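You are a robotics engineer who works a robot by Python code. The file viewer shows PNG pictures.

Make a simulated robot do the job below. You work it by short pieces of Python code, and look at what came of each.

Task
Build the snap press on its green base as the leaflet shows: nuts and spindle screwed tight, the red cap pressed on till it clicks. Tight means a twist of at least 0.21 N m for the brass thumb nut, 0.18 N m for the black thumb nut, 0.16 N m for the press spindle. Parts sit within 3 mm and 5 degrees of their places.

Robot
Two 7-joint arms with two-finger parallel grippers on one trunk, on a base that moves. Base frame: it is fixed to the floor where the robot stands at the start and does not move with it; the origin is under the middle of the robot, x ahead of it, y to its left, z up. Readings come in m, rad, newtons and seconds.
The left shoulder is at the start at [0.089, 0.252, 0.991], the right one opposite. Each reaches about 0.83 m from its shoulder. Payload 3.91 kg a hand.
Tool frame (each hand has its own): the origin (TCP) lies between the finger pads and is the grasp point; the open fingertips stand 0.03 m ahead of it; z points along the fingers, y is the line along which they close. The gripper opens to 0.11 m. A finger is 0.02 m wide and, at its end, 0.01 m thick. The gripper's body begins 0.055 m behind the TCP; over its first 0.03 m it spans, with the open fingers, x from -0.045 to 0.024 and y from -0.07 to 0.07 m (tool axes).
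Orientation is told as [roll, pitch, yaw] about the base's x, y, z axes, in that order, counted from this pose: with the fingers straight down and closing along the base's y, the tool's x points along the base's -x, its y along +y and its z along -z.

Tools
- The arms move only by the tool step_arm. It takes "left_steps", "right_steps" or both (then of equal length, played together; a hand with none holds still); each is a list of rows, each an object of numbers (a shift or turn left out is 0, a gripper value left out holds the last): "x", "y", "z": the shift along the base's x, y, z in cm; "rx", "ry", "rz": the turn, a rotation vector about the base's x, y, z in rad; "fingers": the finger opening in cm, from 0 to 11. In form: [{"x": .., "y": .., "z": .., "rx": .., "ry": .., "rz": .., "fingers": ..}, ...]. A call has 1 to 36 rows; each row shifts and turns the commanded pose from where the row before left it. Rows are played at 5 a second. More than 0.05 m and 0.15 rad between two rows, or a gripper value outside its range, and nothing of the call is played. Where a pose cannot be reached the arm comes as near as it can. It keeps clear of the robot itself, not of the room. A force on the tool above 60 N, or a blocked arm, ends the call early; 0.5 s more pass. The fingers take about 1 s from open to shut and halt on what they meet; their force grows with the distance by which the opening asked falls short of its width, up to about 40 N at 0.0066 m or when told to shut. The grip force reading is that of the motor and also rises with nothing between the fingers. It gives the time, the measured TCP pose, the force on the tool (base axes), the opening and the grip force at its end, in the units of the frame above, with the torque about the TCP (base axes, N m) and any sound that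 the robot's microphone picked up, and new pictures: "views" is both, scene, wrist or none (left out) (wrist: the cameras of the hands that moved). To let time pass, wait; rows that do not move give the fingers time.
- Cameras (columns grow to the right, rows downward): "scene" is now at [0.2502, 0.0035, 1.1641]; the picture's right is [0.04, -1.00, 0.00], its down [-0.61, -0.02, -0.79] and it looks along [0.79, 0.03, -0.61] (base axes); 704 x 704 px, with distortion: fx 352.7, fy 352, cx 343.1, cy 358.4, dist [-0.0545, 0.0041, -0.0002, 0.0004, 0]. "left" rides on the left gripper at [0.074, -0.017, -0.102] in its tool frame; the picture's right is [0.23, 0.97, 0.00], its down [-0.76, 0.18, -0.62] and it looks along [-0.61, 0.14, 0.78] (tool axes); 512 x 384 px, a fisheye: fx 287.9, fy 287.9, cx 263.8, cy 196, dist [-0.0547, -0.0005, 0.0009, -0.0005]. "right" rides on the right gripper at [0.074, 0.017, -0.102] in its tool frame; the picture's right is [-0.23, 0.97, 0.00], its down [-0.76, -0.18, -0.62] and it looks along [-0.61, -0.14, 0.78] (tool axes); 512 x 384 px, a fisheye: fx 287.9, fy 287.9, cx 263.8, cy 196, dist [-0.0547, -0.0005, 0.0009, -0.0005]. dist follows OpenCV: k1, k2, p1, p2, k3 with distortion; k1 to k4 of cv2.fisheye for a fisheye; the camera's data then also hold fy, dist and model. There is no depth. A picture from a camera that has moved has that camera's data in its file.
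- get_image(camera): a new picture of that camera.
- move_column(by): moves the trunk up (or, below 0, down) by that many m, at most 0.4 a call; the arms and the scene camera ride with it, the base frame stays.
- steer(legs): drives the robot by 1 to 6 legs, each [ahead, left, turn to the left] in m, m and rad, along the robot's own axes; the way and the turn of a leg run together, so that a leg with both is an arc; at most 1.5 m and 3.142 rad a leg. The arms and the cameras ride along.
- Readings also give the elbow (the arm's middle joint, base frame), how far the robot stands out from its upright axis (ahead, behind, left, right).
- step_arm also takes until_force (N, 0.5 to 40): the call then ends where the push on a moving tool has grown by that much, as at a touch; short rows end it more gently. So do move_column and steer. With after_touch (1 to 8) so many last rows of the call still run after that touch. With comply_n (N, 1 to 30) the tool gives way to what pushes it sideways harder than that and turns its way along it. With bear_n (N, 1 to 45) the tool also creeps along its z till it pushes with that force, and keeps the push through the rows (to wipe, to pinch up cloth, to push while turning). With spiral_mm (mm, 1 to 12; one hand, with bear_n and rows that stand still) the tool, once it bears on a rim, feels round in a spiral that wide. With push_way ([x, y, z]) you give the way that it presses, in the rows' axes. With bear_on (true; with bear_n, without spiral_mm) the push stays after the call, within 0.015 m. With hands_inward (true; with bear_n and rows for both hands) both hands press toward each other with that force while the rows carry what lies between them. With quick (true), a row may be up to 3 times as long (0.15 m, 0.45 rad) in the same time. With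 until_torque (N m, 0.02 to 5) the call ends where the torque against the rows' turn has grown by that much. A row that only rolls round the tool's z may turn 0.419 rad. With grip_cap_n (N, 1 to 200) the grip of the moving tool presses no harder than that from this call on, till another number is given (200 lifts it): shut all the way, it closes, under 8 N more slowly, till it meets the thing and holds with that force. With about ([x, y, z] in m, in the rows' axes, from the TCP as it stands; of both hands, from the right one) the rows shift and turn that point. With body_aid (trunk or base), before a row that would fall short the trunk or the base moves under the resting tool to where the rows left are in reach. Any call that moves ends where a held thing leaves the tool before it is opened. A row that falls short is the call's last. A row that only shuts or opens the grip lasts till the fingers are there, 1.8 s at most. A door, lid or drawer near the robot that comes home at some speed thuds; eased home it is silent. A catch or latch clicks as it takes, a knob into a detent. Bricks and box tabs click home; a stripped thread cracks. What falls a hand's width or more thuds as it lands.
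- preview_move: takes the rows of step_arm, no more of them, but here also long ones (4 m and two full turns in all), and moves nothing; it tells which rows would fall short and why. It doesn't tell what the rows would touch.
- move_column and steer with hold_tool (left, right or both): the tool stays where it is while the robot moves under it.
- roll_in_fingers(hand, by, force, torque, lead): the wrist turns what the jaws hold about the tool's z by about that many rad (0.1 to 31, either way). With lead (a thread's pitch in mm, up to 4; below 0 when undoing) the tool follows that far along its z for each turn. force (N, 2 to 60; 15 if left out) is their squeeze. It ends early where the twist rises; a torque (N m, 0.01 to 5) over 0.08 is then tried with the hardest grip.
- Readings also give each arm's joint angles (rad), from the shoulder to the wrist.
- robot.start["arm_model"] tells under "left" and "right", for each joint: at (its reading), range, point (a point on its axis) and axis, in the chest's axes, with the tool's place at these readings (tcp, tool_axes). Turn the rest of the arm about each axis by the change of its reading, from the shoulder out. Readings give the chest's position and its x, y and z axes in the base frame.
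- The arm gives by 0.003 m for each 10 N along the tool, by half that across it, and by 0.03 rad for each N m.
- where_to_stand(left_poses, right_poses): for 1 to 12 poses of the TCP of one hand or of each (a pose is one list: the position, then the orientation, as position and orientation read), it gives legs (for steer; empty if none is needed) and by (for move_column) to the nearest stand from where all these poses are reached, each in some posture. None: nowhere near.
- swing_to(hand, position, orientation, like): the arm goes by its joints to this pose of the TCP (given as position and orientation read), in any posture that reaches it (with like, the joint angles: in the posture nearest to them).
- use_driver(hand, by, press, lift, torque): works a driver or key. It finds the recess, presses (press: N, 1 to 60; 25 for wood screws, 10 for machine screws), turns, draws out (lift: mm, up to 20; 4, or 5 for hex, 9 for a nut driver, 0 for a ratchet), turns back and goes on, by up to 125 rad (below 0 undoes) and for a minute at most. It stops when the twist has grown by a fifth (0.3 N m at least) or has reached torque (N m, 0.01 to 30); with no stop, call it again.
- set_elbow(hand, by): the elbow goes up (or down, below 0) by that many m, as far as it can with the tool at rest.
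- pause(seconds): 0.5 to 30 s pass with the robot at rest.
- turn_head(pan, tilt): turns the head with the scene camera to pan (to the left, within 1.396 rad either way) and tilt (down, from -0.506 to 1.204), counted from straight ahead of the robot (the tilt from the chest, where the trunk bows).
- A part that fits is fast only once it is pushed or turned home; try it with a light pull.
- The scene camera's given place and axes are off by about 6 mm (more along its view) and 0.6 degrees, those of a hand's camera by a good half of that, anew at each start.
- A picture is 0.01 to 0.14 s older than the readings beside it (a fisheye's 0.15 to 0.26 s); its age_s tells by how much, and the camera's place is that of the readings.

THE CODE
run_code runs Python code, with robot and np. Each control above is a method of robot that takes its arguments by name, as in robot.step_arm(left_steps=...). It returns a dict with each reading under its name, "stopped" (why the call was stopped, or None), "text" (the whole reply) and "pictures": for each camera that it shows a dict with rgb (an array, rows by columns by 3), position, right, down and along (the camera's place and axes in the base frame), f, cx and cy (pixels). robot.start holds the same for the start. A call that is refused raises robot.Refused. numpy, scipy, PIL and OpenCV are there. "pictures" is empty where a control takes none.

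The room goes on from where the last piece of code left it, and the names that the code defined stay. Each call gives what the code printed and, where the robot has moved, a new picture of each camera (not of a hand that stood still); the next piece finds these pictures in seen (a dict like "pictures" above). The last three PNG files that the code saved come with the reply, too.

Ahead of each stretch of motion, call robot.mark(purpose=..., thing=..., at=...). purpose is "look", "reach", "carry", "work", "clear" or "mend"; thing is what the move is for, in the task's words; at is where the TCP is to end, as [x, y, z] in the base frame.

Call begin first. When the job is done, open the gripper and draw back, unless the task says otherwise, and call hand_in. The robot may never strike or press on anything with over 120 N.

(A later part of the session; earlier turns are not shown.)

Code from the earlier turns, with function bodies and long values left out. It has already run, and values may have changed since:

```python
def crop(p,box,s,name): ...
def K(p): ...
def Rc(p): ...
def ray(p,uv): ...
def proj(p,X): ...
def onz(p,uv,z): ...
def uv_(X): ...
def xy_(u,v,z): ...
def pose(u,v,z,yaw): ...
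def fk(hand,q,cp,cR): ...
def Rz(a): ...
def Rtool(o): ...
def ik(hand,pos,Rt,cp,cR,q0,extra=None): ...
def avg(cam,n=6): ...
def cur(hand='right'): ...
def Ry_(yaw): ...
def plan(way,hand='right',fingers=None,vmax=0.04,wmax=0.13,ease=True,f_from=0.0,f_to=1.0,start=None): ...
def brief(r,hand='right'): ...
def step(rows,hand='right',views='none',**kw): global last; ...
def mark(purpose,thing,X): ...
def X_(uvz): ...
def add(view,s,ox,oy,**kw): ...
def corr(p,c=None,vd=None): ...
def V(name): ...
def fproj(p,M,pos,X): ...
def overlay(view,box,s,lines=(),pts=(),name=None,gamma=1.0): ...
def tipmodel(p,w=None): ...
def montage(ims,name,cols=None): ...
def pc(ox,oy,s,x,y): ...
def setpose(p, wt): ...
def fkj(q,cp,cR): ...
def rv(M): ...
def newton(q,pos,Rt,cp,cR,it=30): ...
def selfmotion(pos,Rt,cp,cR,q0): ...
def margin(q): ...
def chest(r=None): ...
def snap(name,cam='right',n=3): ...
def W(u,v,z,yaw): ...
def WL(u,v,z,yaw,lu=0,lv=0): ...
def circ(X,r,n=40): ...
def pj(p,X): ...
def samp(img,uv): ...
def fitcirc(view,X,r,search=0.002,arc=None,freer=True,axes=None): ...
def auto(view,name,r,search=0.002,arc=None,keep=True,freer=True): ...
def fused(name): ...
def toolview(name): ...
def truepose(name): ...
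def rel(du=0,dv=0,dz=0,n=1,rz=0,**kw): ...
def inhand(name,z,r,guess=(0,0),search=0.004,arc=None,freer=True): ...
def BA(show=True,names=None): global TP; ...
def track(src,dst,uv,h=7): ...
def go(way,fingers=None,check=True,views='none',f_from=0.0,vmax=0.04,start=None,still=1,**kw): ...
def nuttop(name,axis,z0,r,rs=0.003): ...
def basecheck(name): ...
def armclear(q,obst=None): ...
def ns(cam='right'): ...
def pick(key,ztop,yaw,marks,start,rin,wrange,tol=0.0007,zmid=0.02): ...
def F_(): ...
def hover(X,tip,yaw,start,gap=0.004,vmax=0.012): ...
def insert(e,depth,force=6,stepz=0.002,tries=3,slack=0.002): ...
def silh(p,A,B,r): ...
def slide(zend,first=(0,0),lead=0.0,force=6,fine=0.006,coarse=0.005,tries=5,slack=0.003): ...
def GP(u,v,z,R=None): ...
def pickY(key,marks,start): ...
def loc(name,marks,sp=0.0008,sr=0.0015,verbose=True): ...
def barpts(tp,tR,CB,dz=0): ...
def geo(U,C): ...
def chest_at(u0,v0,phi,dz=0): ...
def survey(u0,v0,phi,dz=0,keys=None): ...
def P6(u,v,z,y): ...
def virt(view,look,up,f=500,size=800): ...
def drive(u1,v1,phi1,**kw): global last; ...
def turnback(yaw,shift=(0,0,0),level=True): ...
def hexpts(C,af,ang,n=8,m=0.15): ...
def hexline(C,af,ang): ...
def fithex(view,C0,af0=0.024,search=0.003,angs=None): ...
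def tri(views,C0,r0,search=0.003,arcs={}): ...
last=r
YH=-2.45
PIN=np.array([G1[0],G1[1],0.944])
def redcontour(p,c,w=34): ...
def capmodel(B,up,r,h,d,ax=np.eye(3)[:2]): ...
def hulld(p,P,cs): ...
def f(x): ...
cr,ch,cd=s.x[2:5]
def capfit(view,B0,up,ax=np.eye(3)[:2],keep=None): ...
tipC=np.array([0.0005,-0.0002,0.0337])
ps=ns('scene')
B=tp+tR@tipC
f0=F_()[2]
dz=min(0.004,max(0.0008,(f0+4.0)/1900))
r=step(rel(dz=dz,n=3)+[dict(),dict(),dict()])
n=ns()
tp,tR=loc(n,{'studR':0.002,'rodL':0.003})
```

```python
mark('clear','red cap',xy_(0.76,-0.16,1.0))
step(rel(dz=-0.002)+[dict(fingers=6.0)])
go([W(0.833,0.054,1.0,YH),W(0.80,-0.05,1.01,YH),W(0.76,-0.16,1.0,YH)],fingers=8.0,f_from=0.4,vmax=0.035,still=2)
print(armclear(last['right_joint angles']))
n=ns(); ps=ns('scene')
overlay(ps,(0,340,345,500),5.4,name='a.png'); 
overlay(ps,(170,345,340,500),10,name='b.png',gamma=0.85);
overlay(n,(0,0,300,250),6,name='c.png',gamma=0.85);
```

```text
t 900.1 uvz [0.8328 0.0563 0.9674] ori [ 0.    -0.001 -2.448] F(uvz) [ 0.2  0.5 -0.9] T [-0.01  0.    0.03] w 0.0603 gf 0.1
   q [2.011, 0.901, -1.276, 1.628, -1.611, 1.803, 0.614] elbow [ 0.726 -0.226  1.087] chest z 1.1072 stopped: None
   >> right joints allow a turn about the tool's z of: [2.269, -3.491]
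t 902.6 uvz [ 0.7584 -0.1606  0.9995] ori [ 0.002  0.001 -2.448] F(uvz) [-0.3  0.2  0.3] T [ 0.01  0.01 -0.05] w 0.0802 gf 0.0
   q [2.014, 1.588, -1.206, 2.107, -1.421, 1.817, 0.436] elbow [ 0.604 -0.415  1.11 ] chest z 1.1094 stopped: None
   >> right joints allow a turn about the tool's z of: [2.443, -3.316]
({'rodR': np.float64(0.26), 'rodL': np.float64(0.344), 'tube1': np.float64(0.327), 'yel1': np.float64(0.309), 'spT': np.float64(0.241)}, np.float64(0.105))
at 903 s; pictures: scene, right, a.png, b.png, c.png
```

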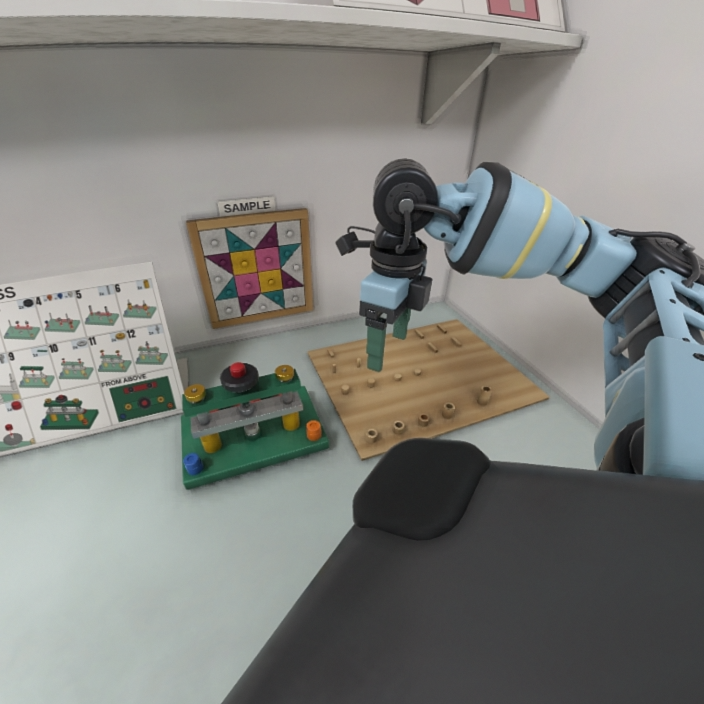

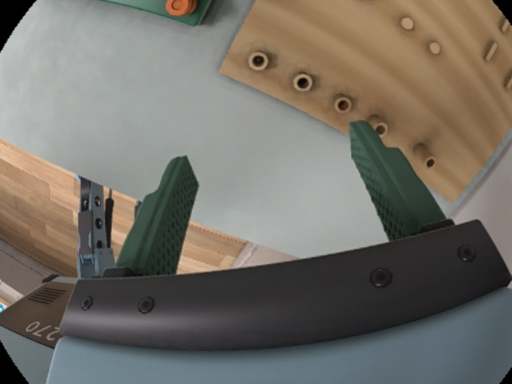

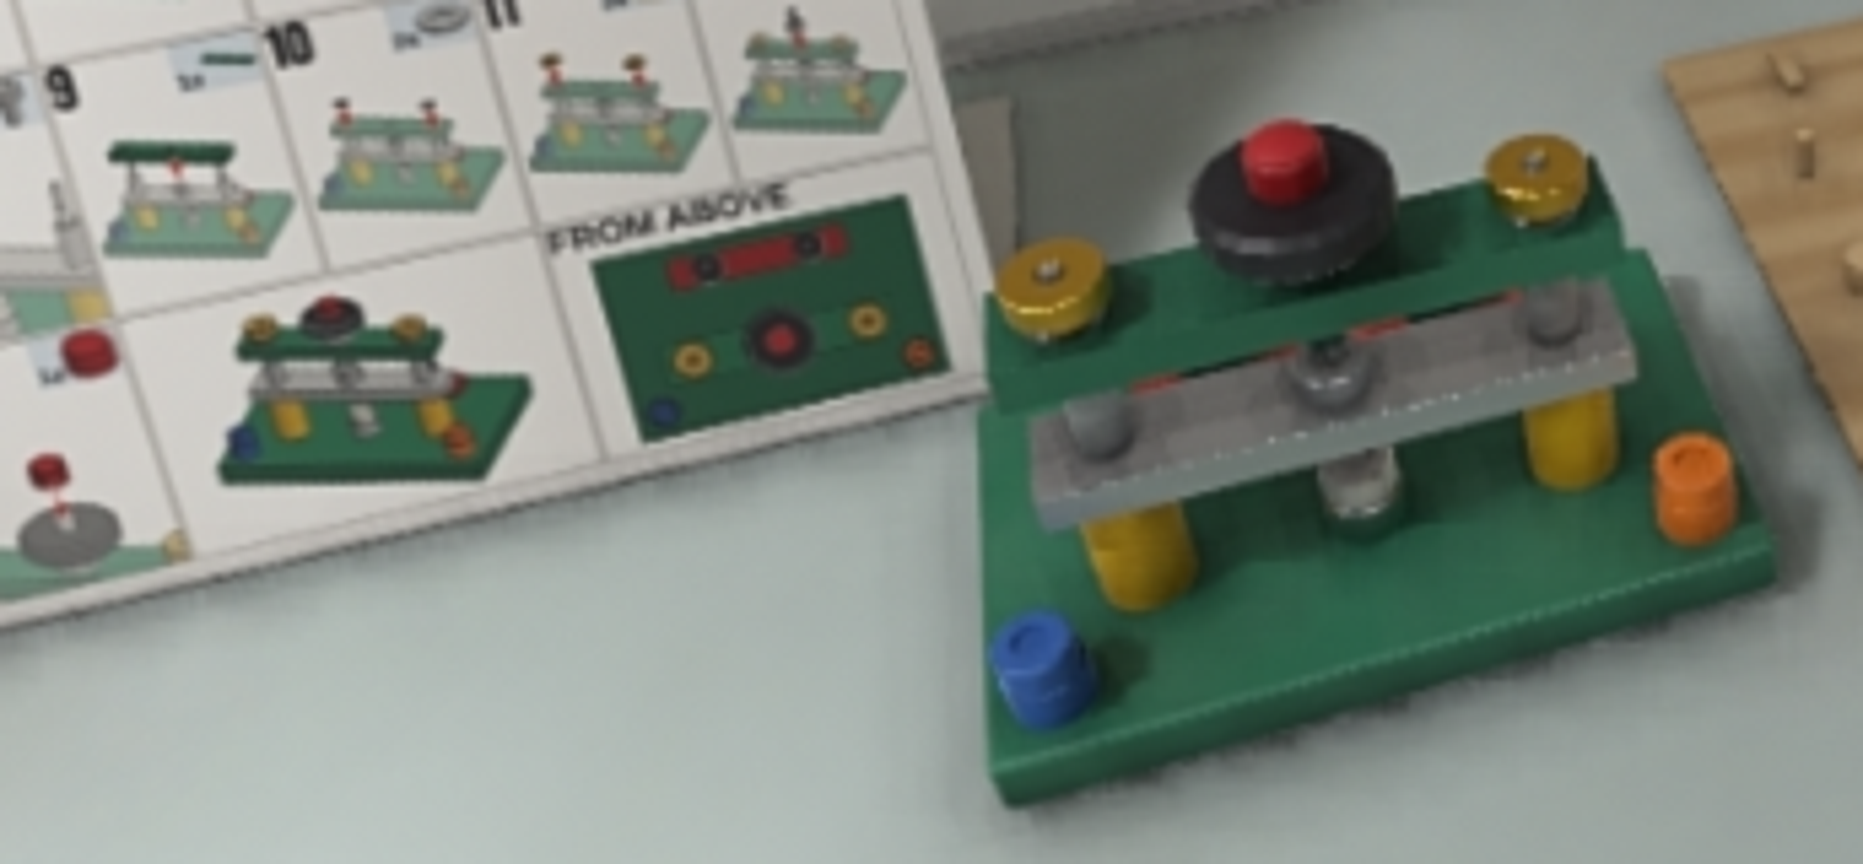

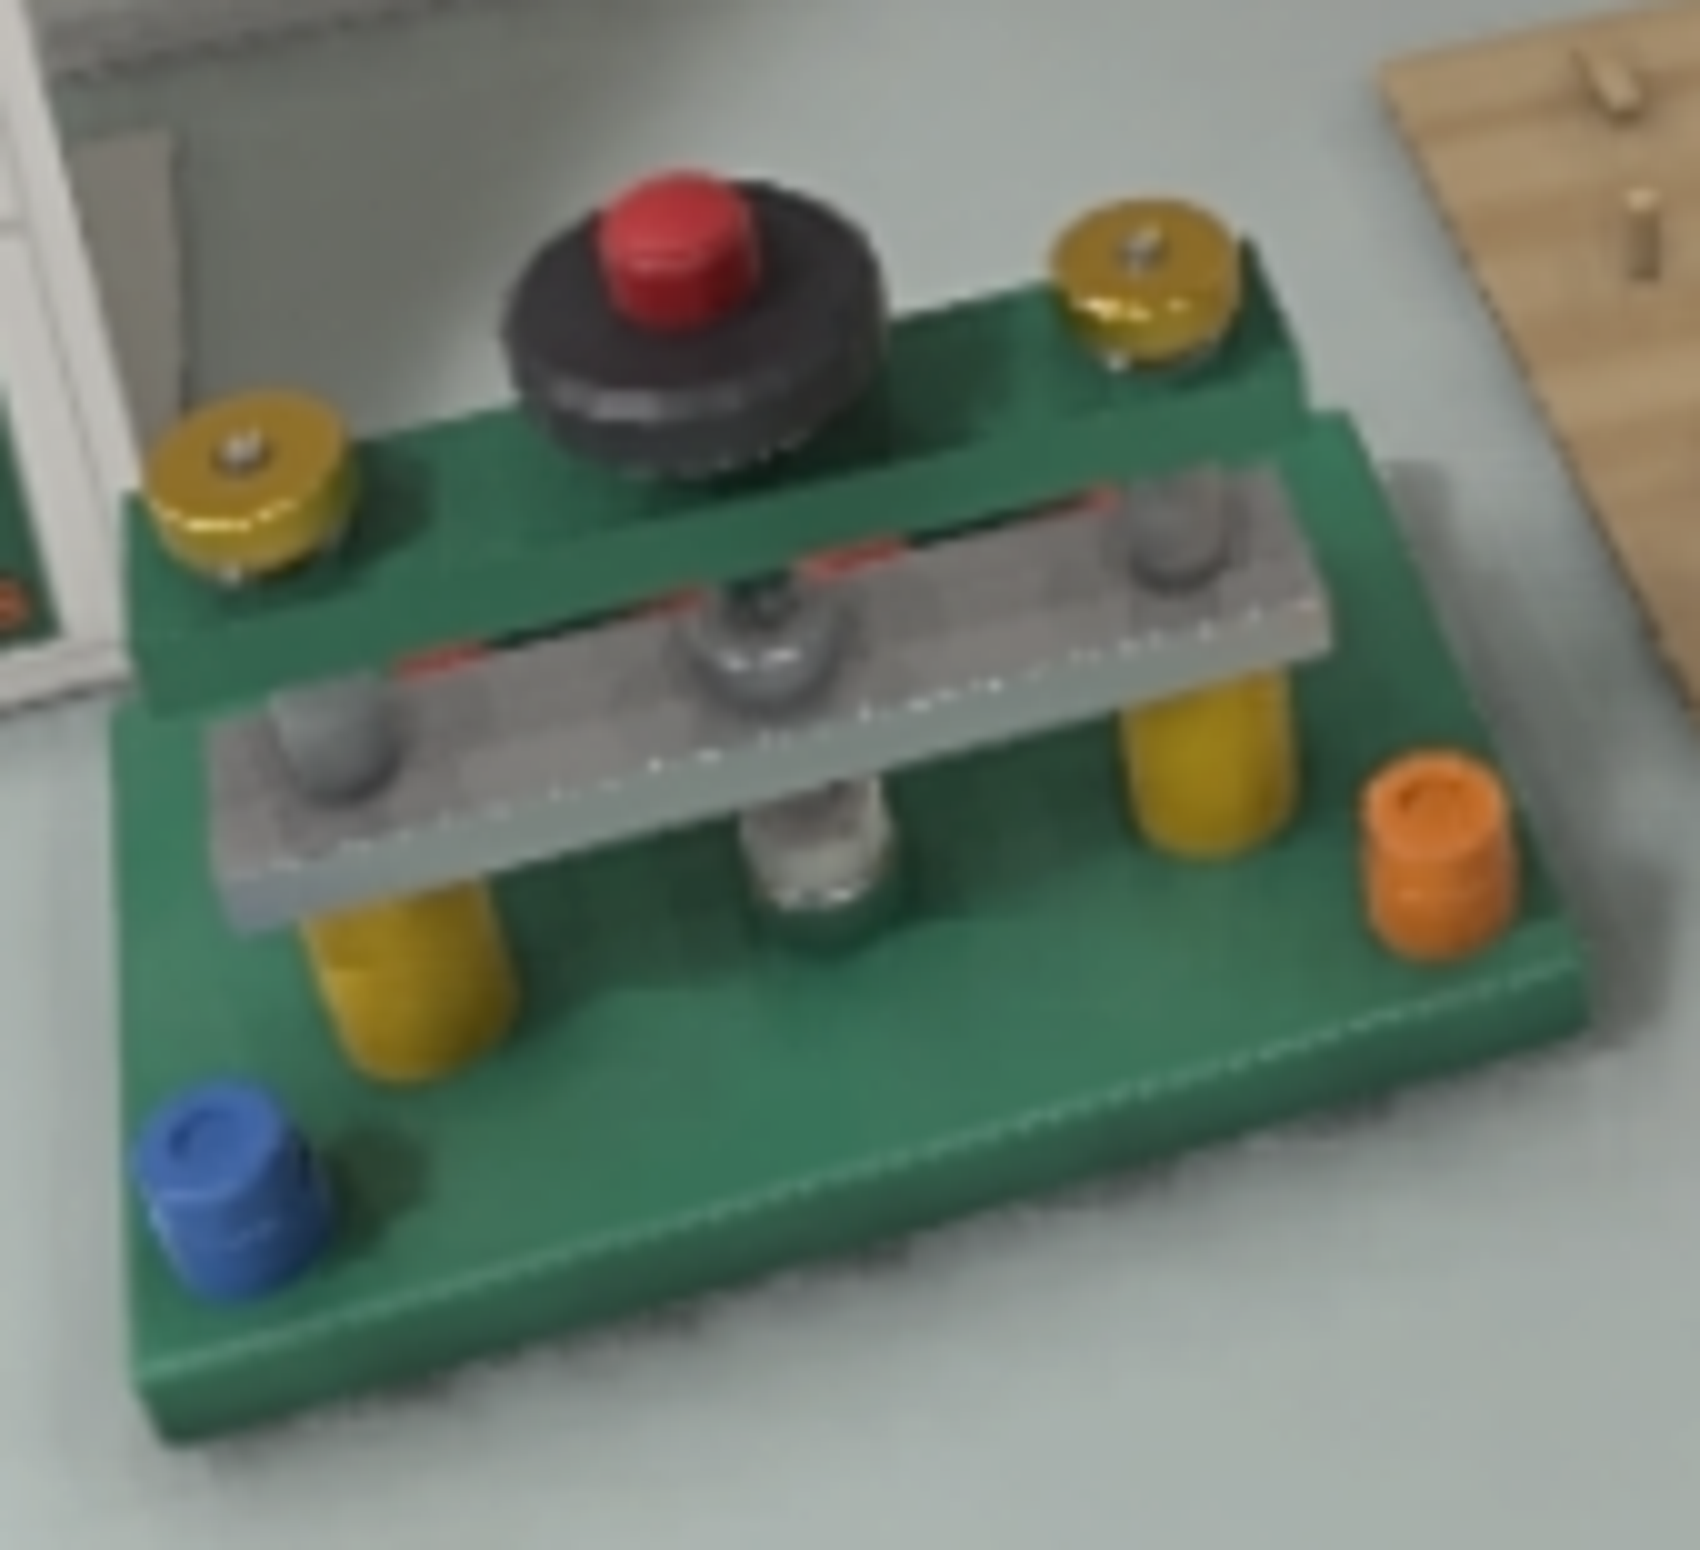

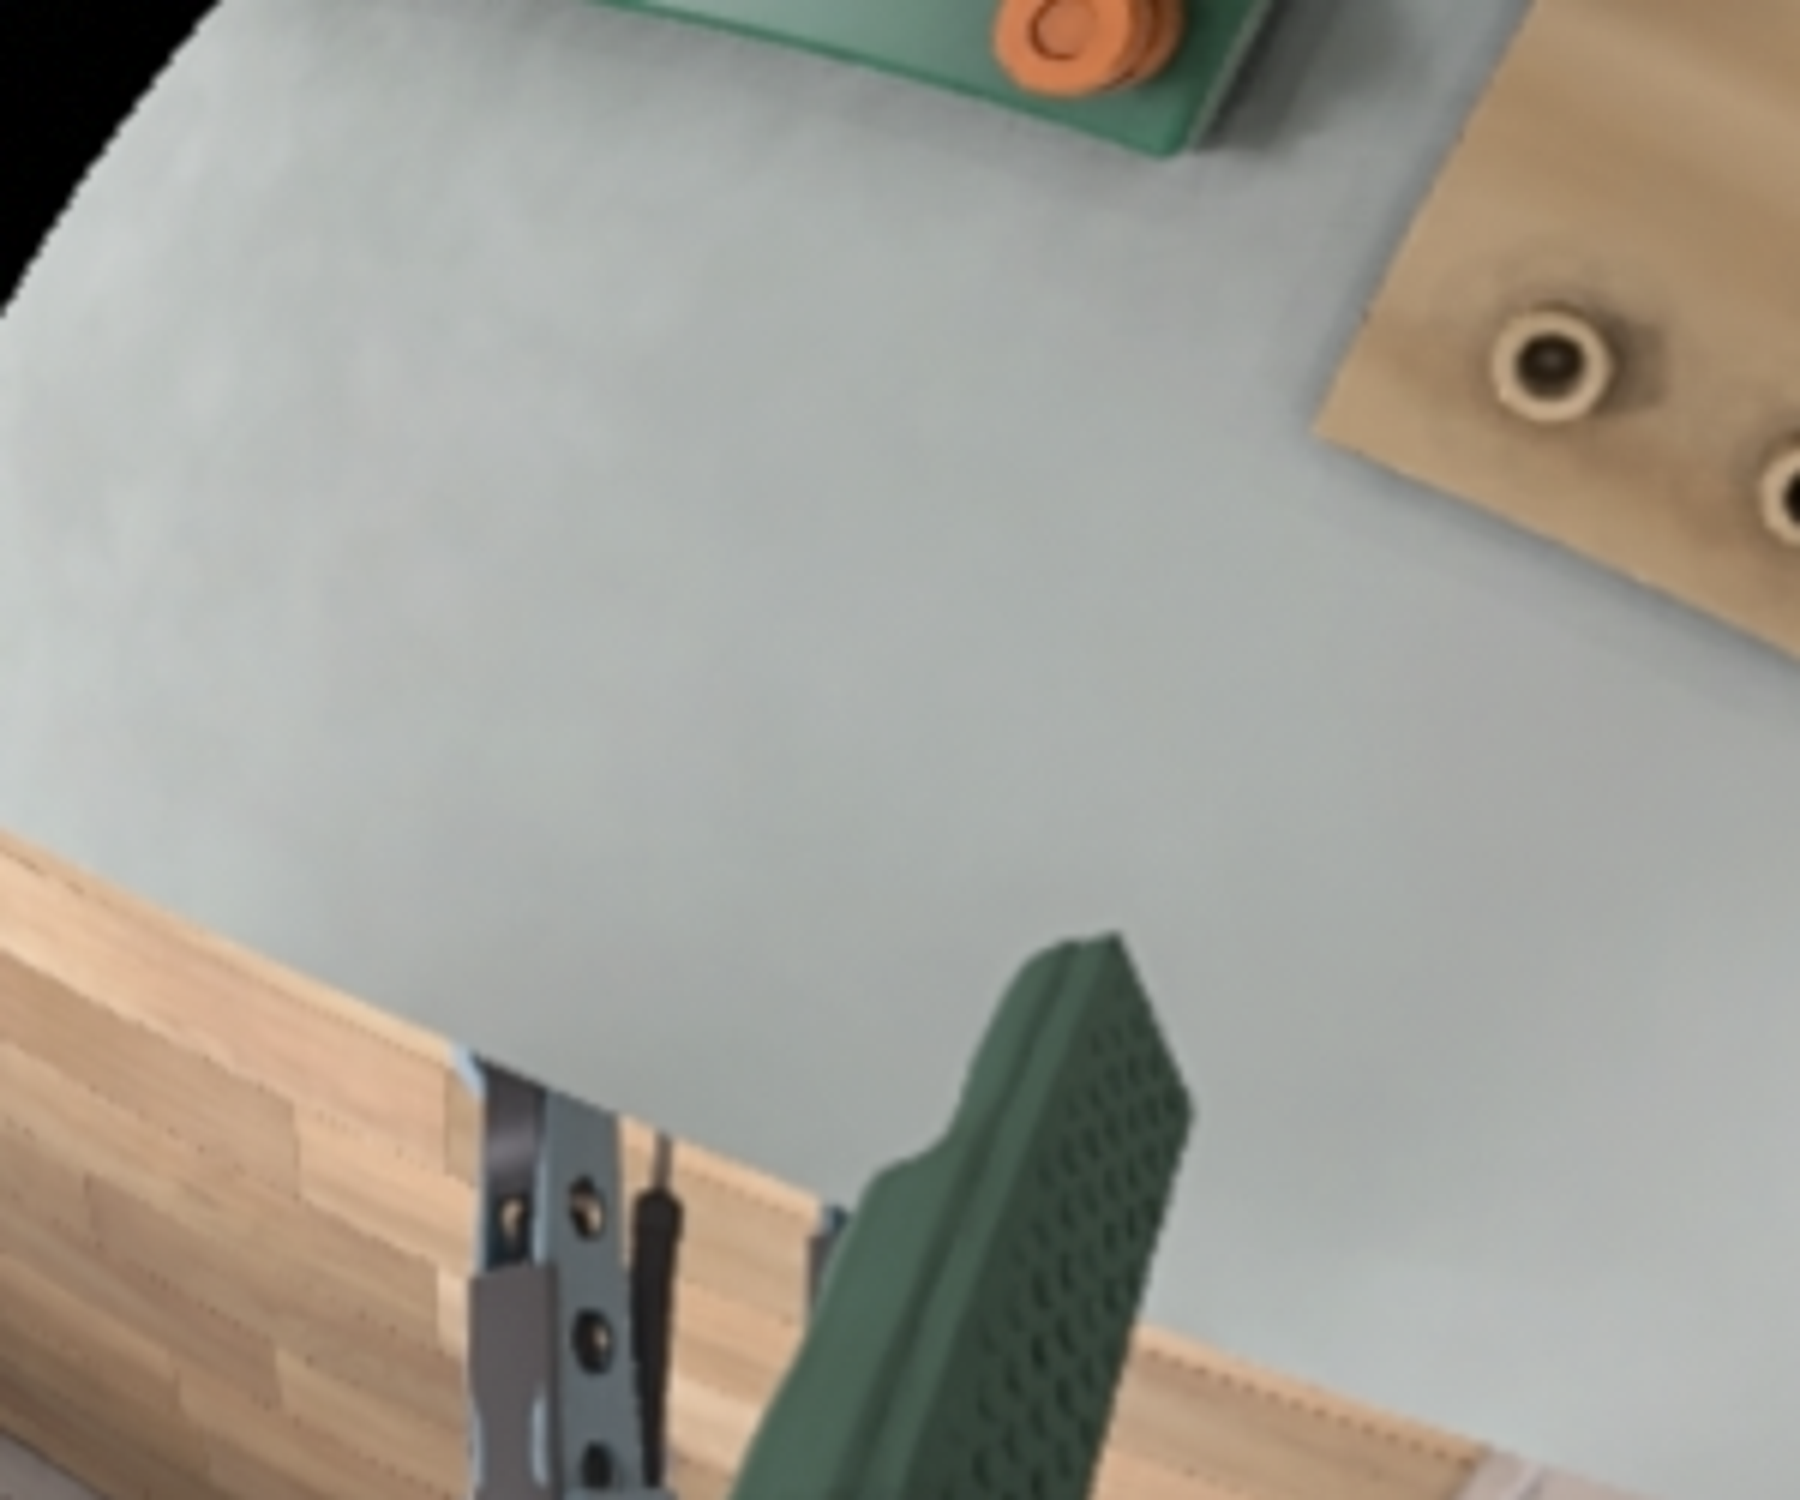

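Request:
hand_in()

```text
Handed in.
```

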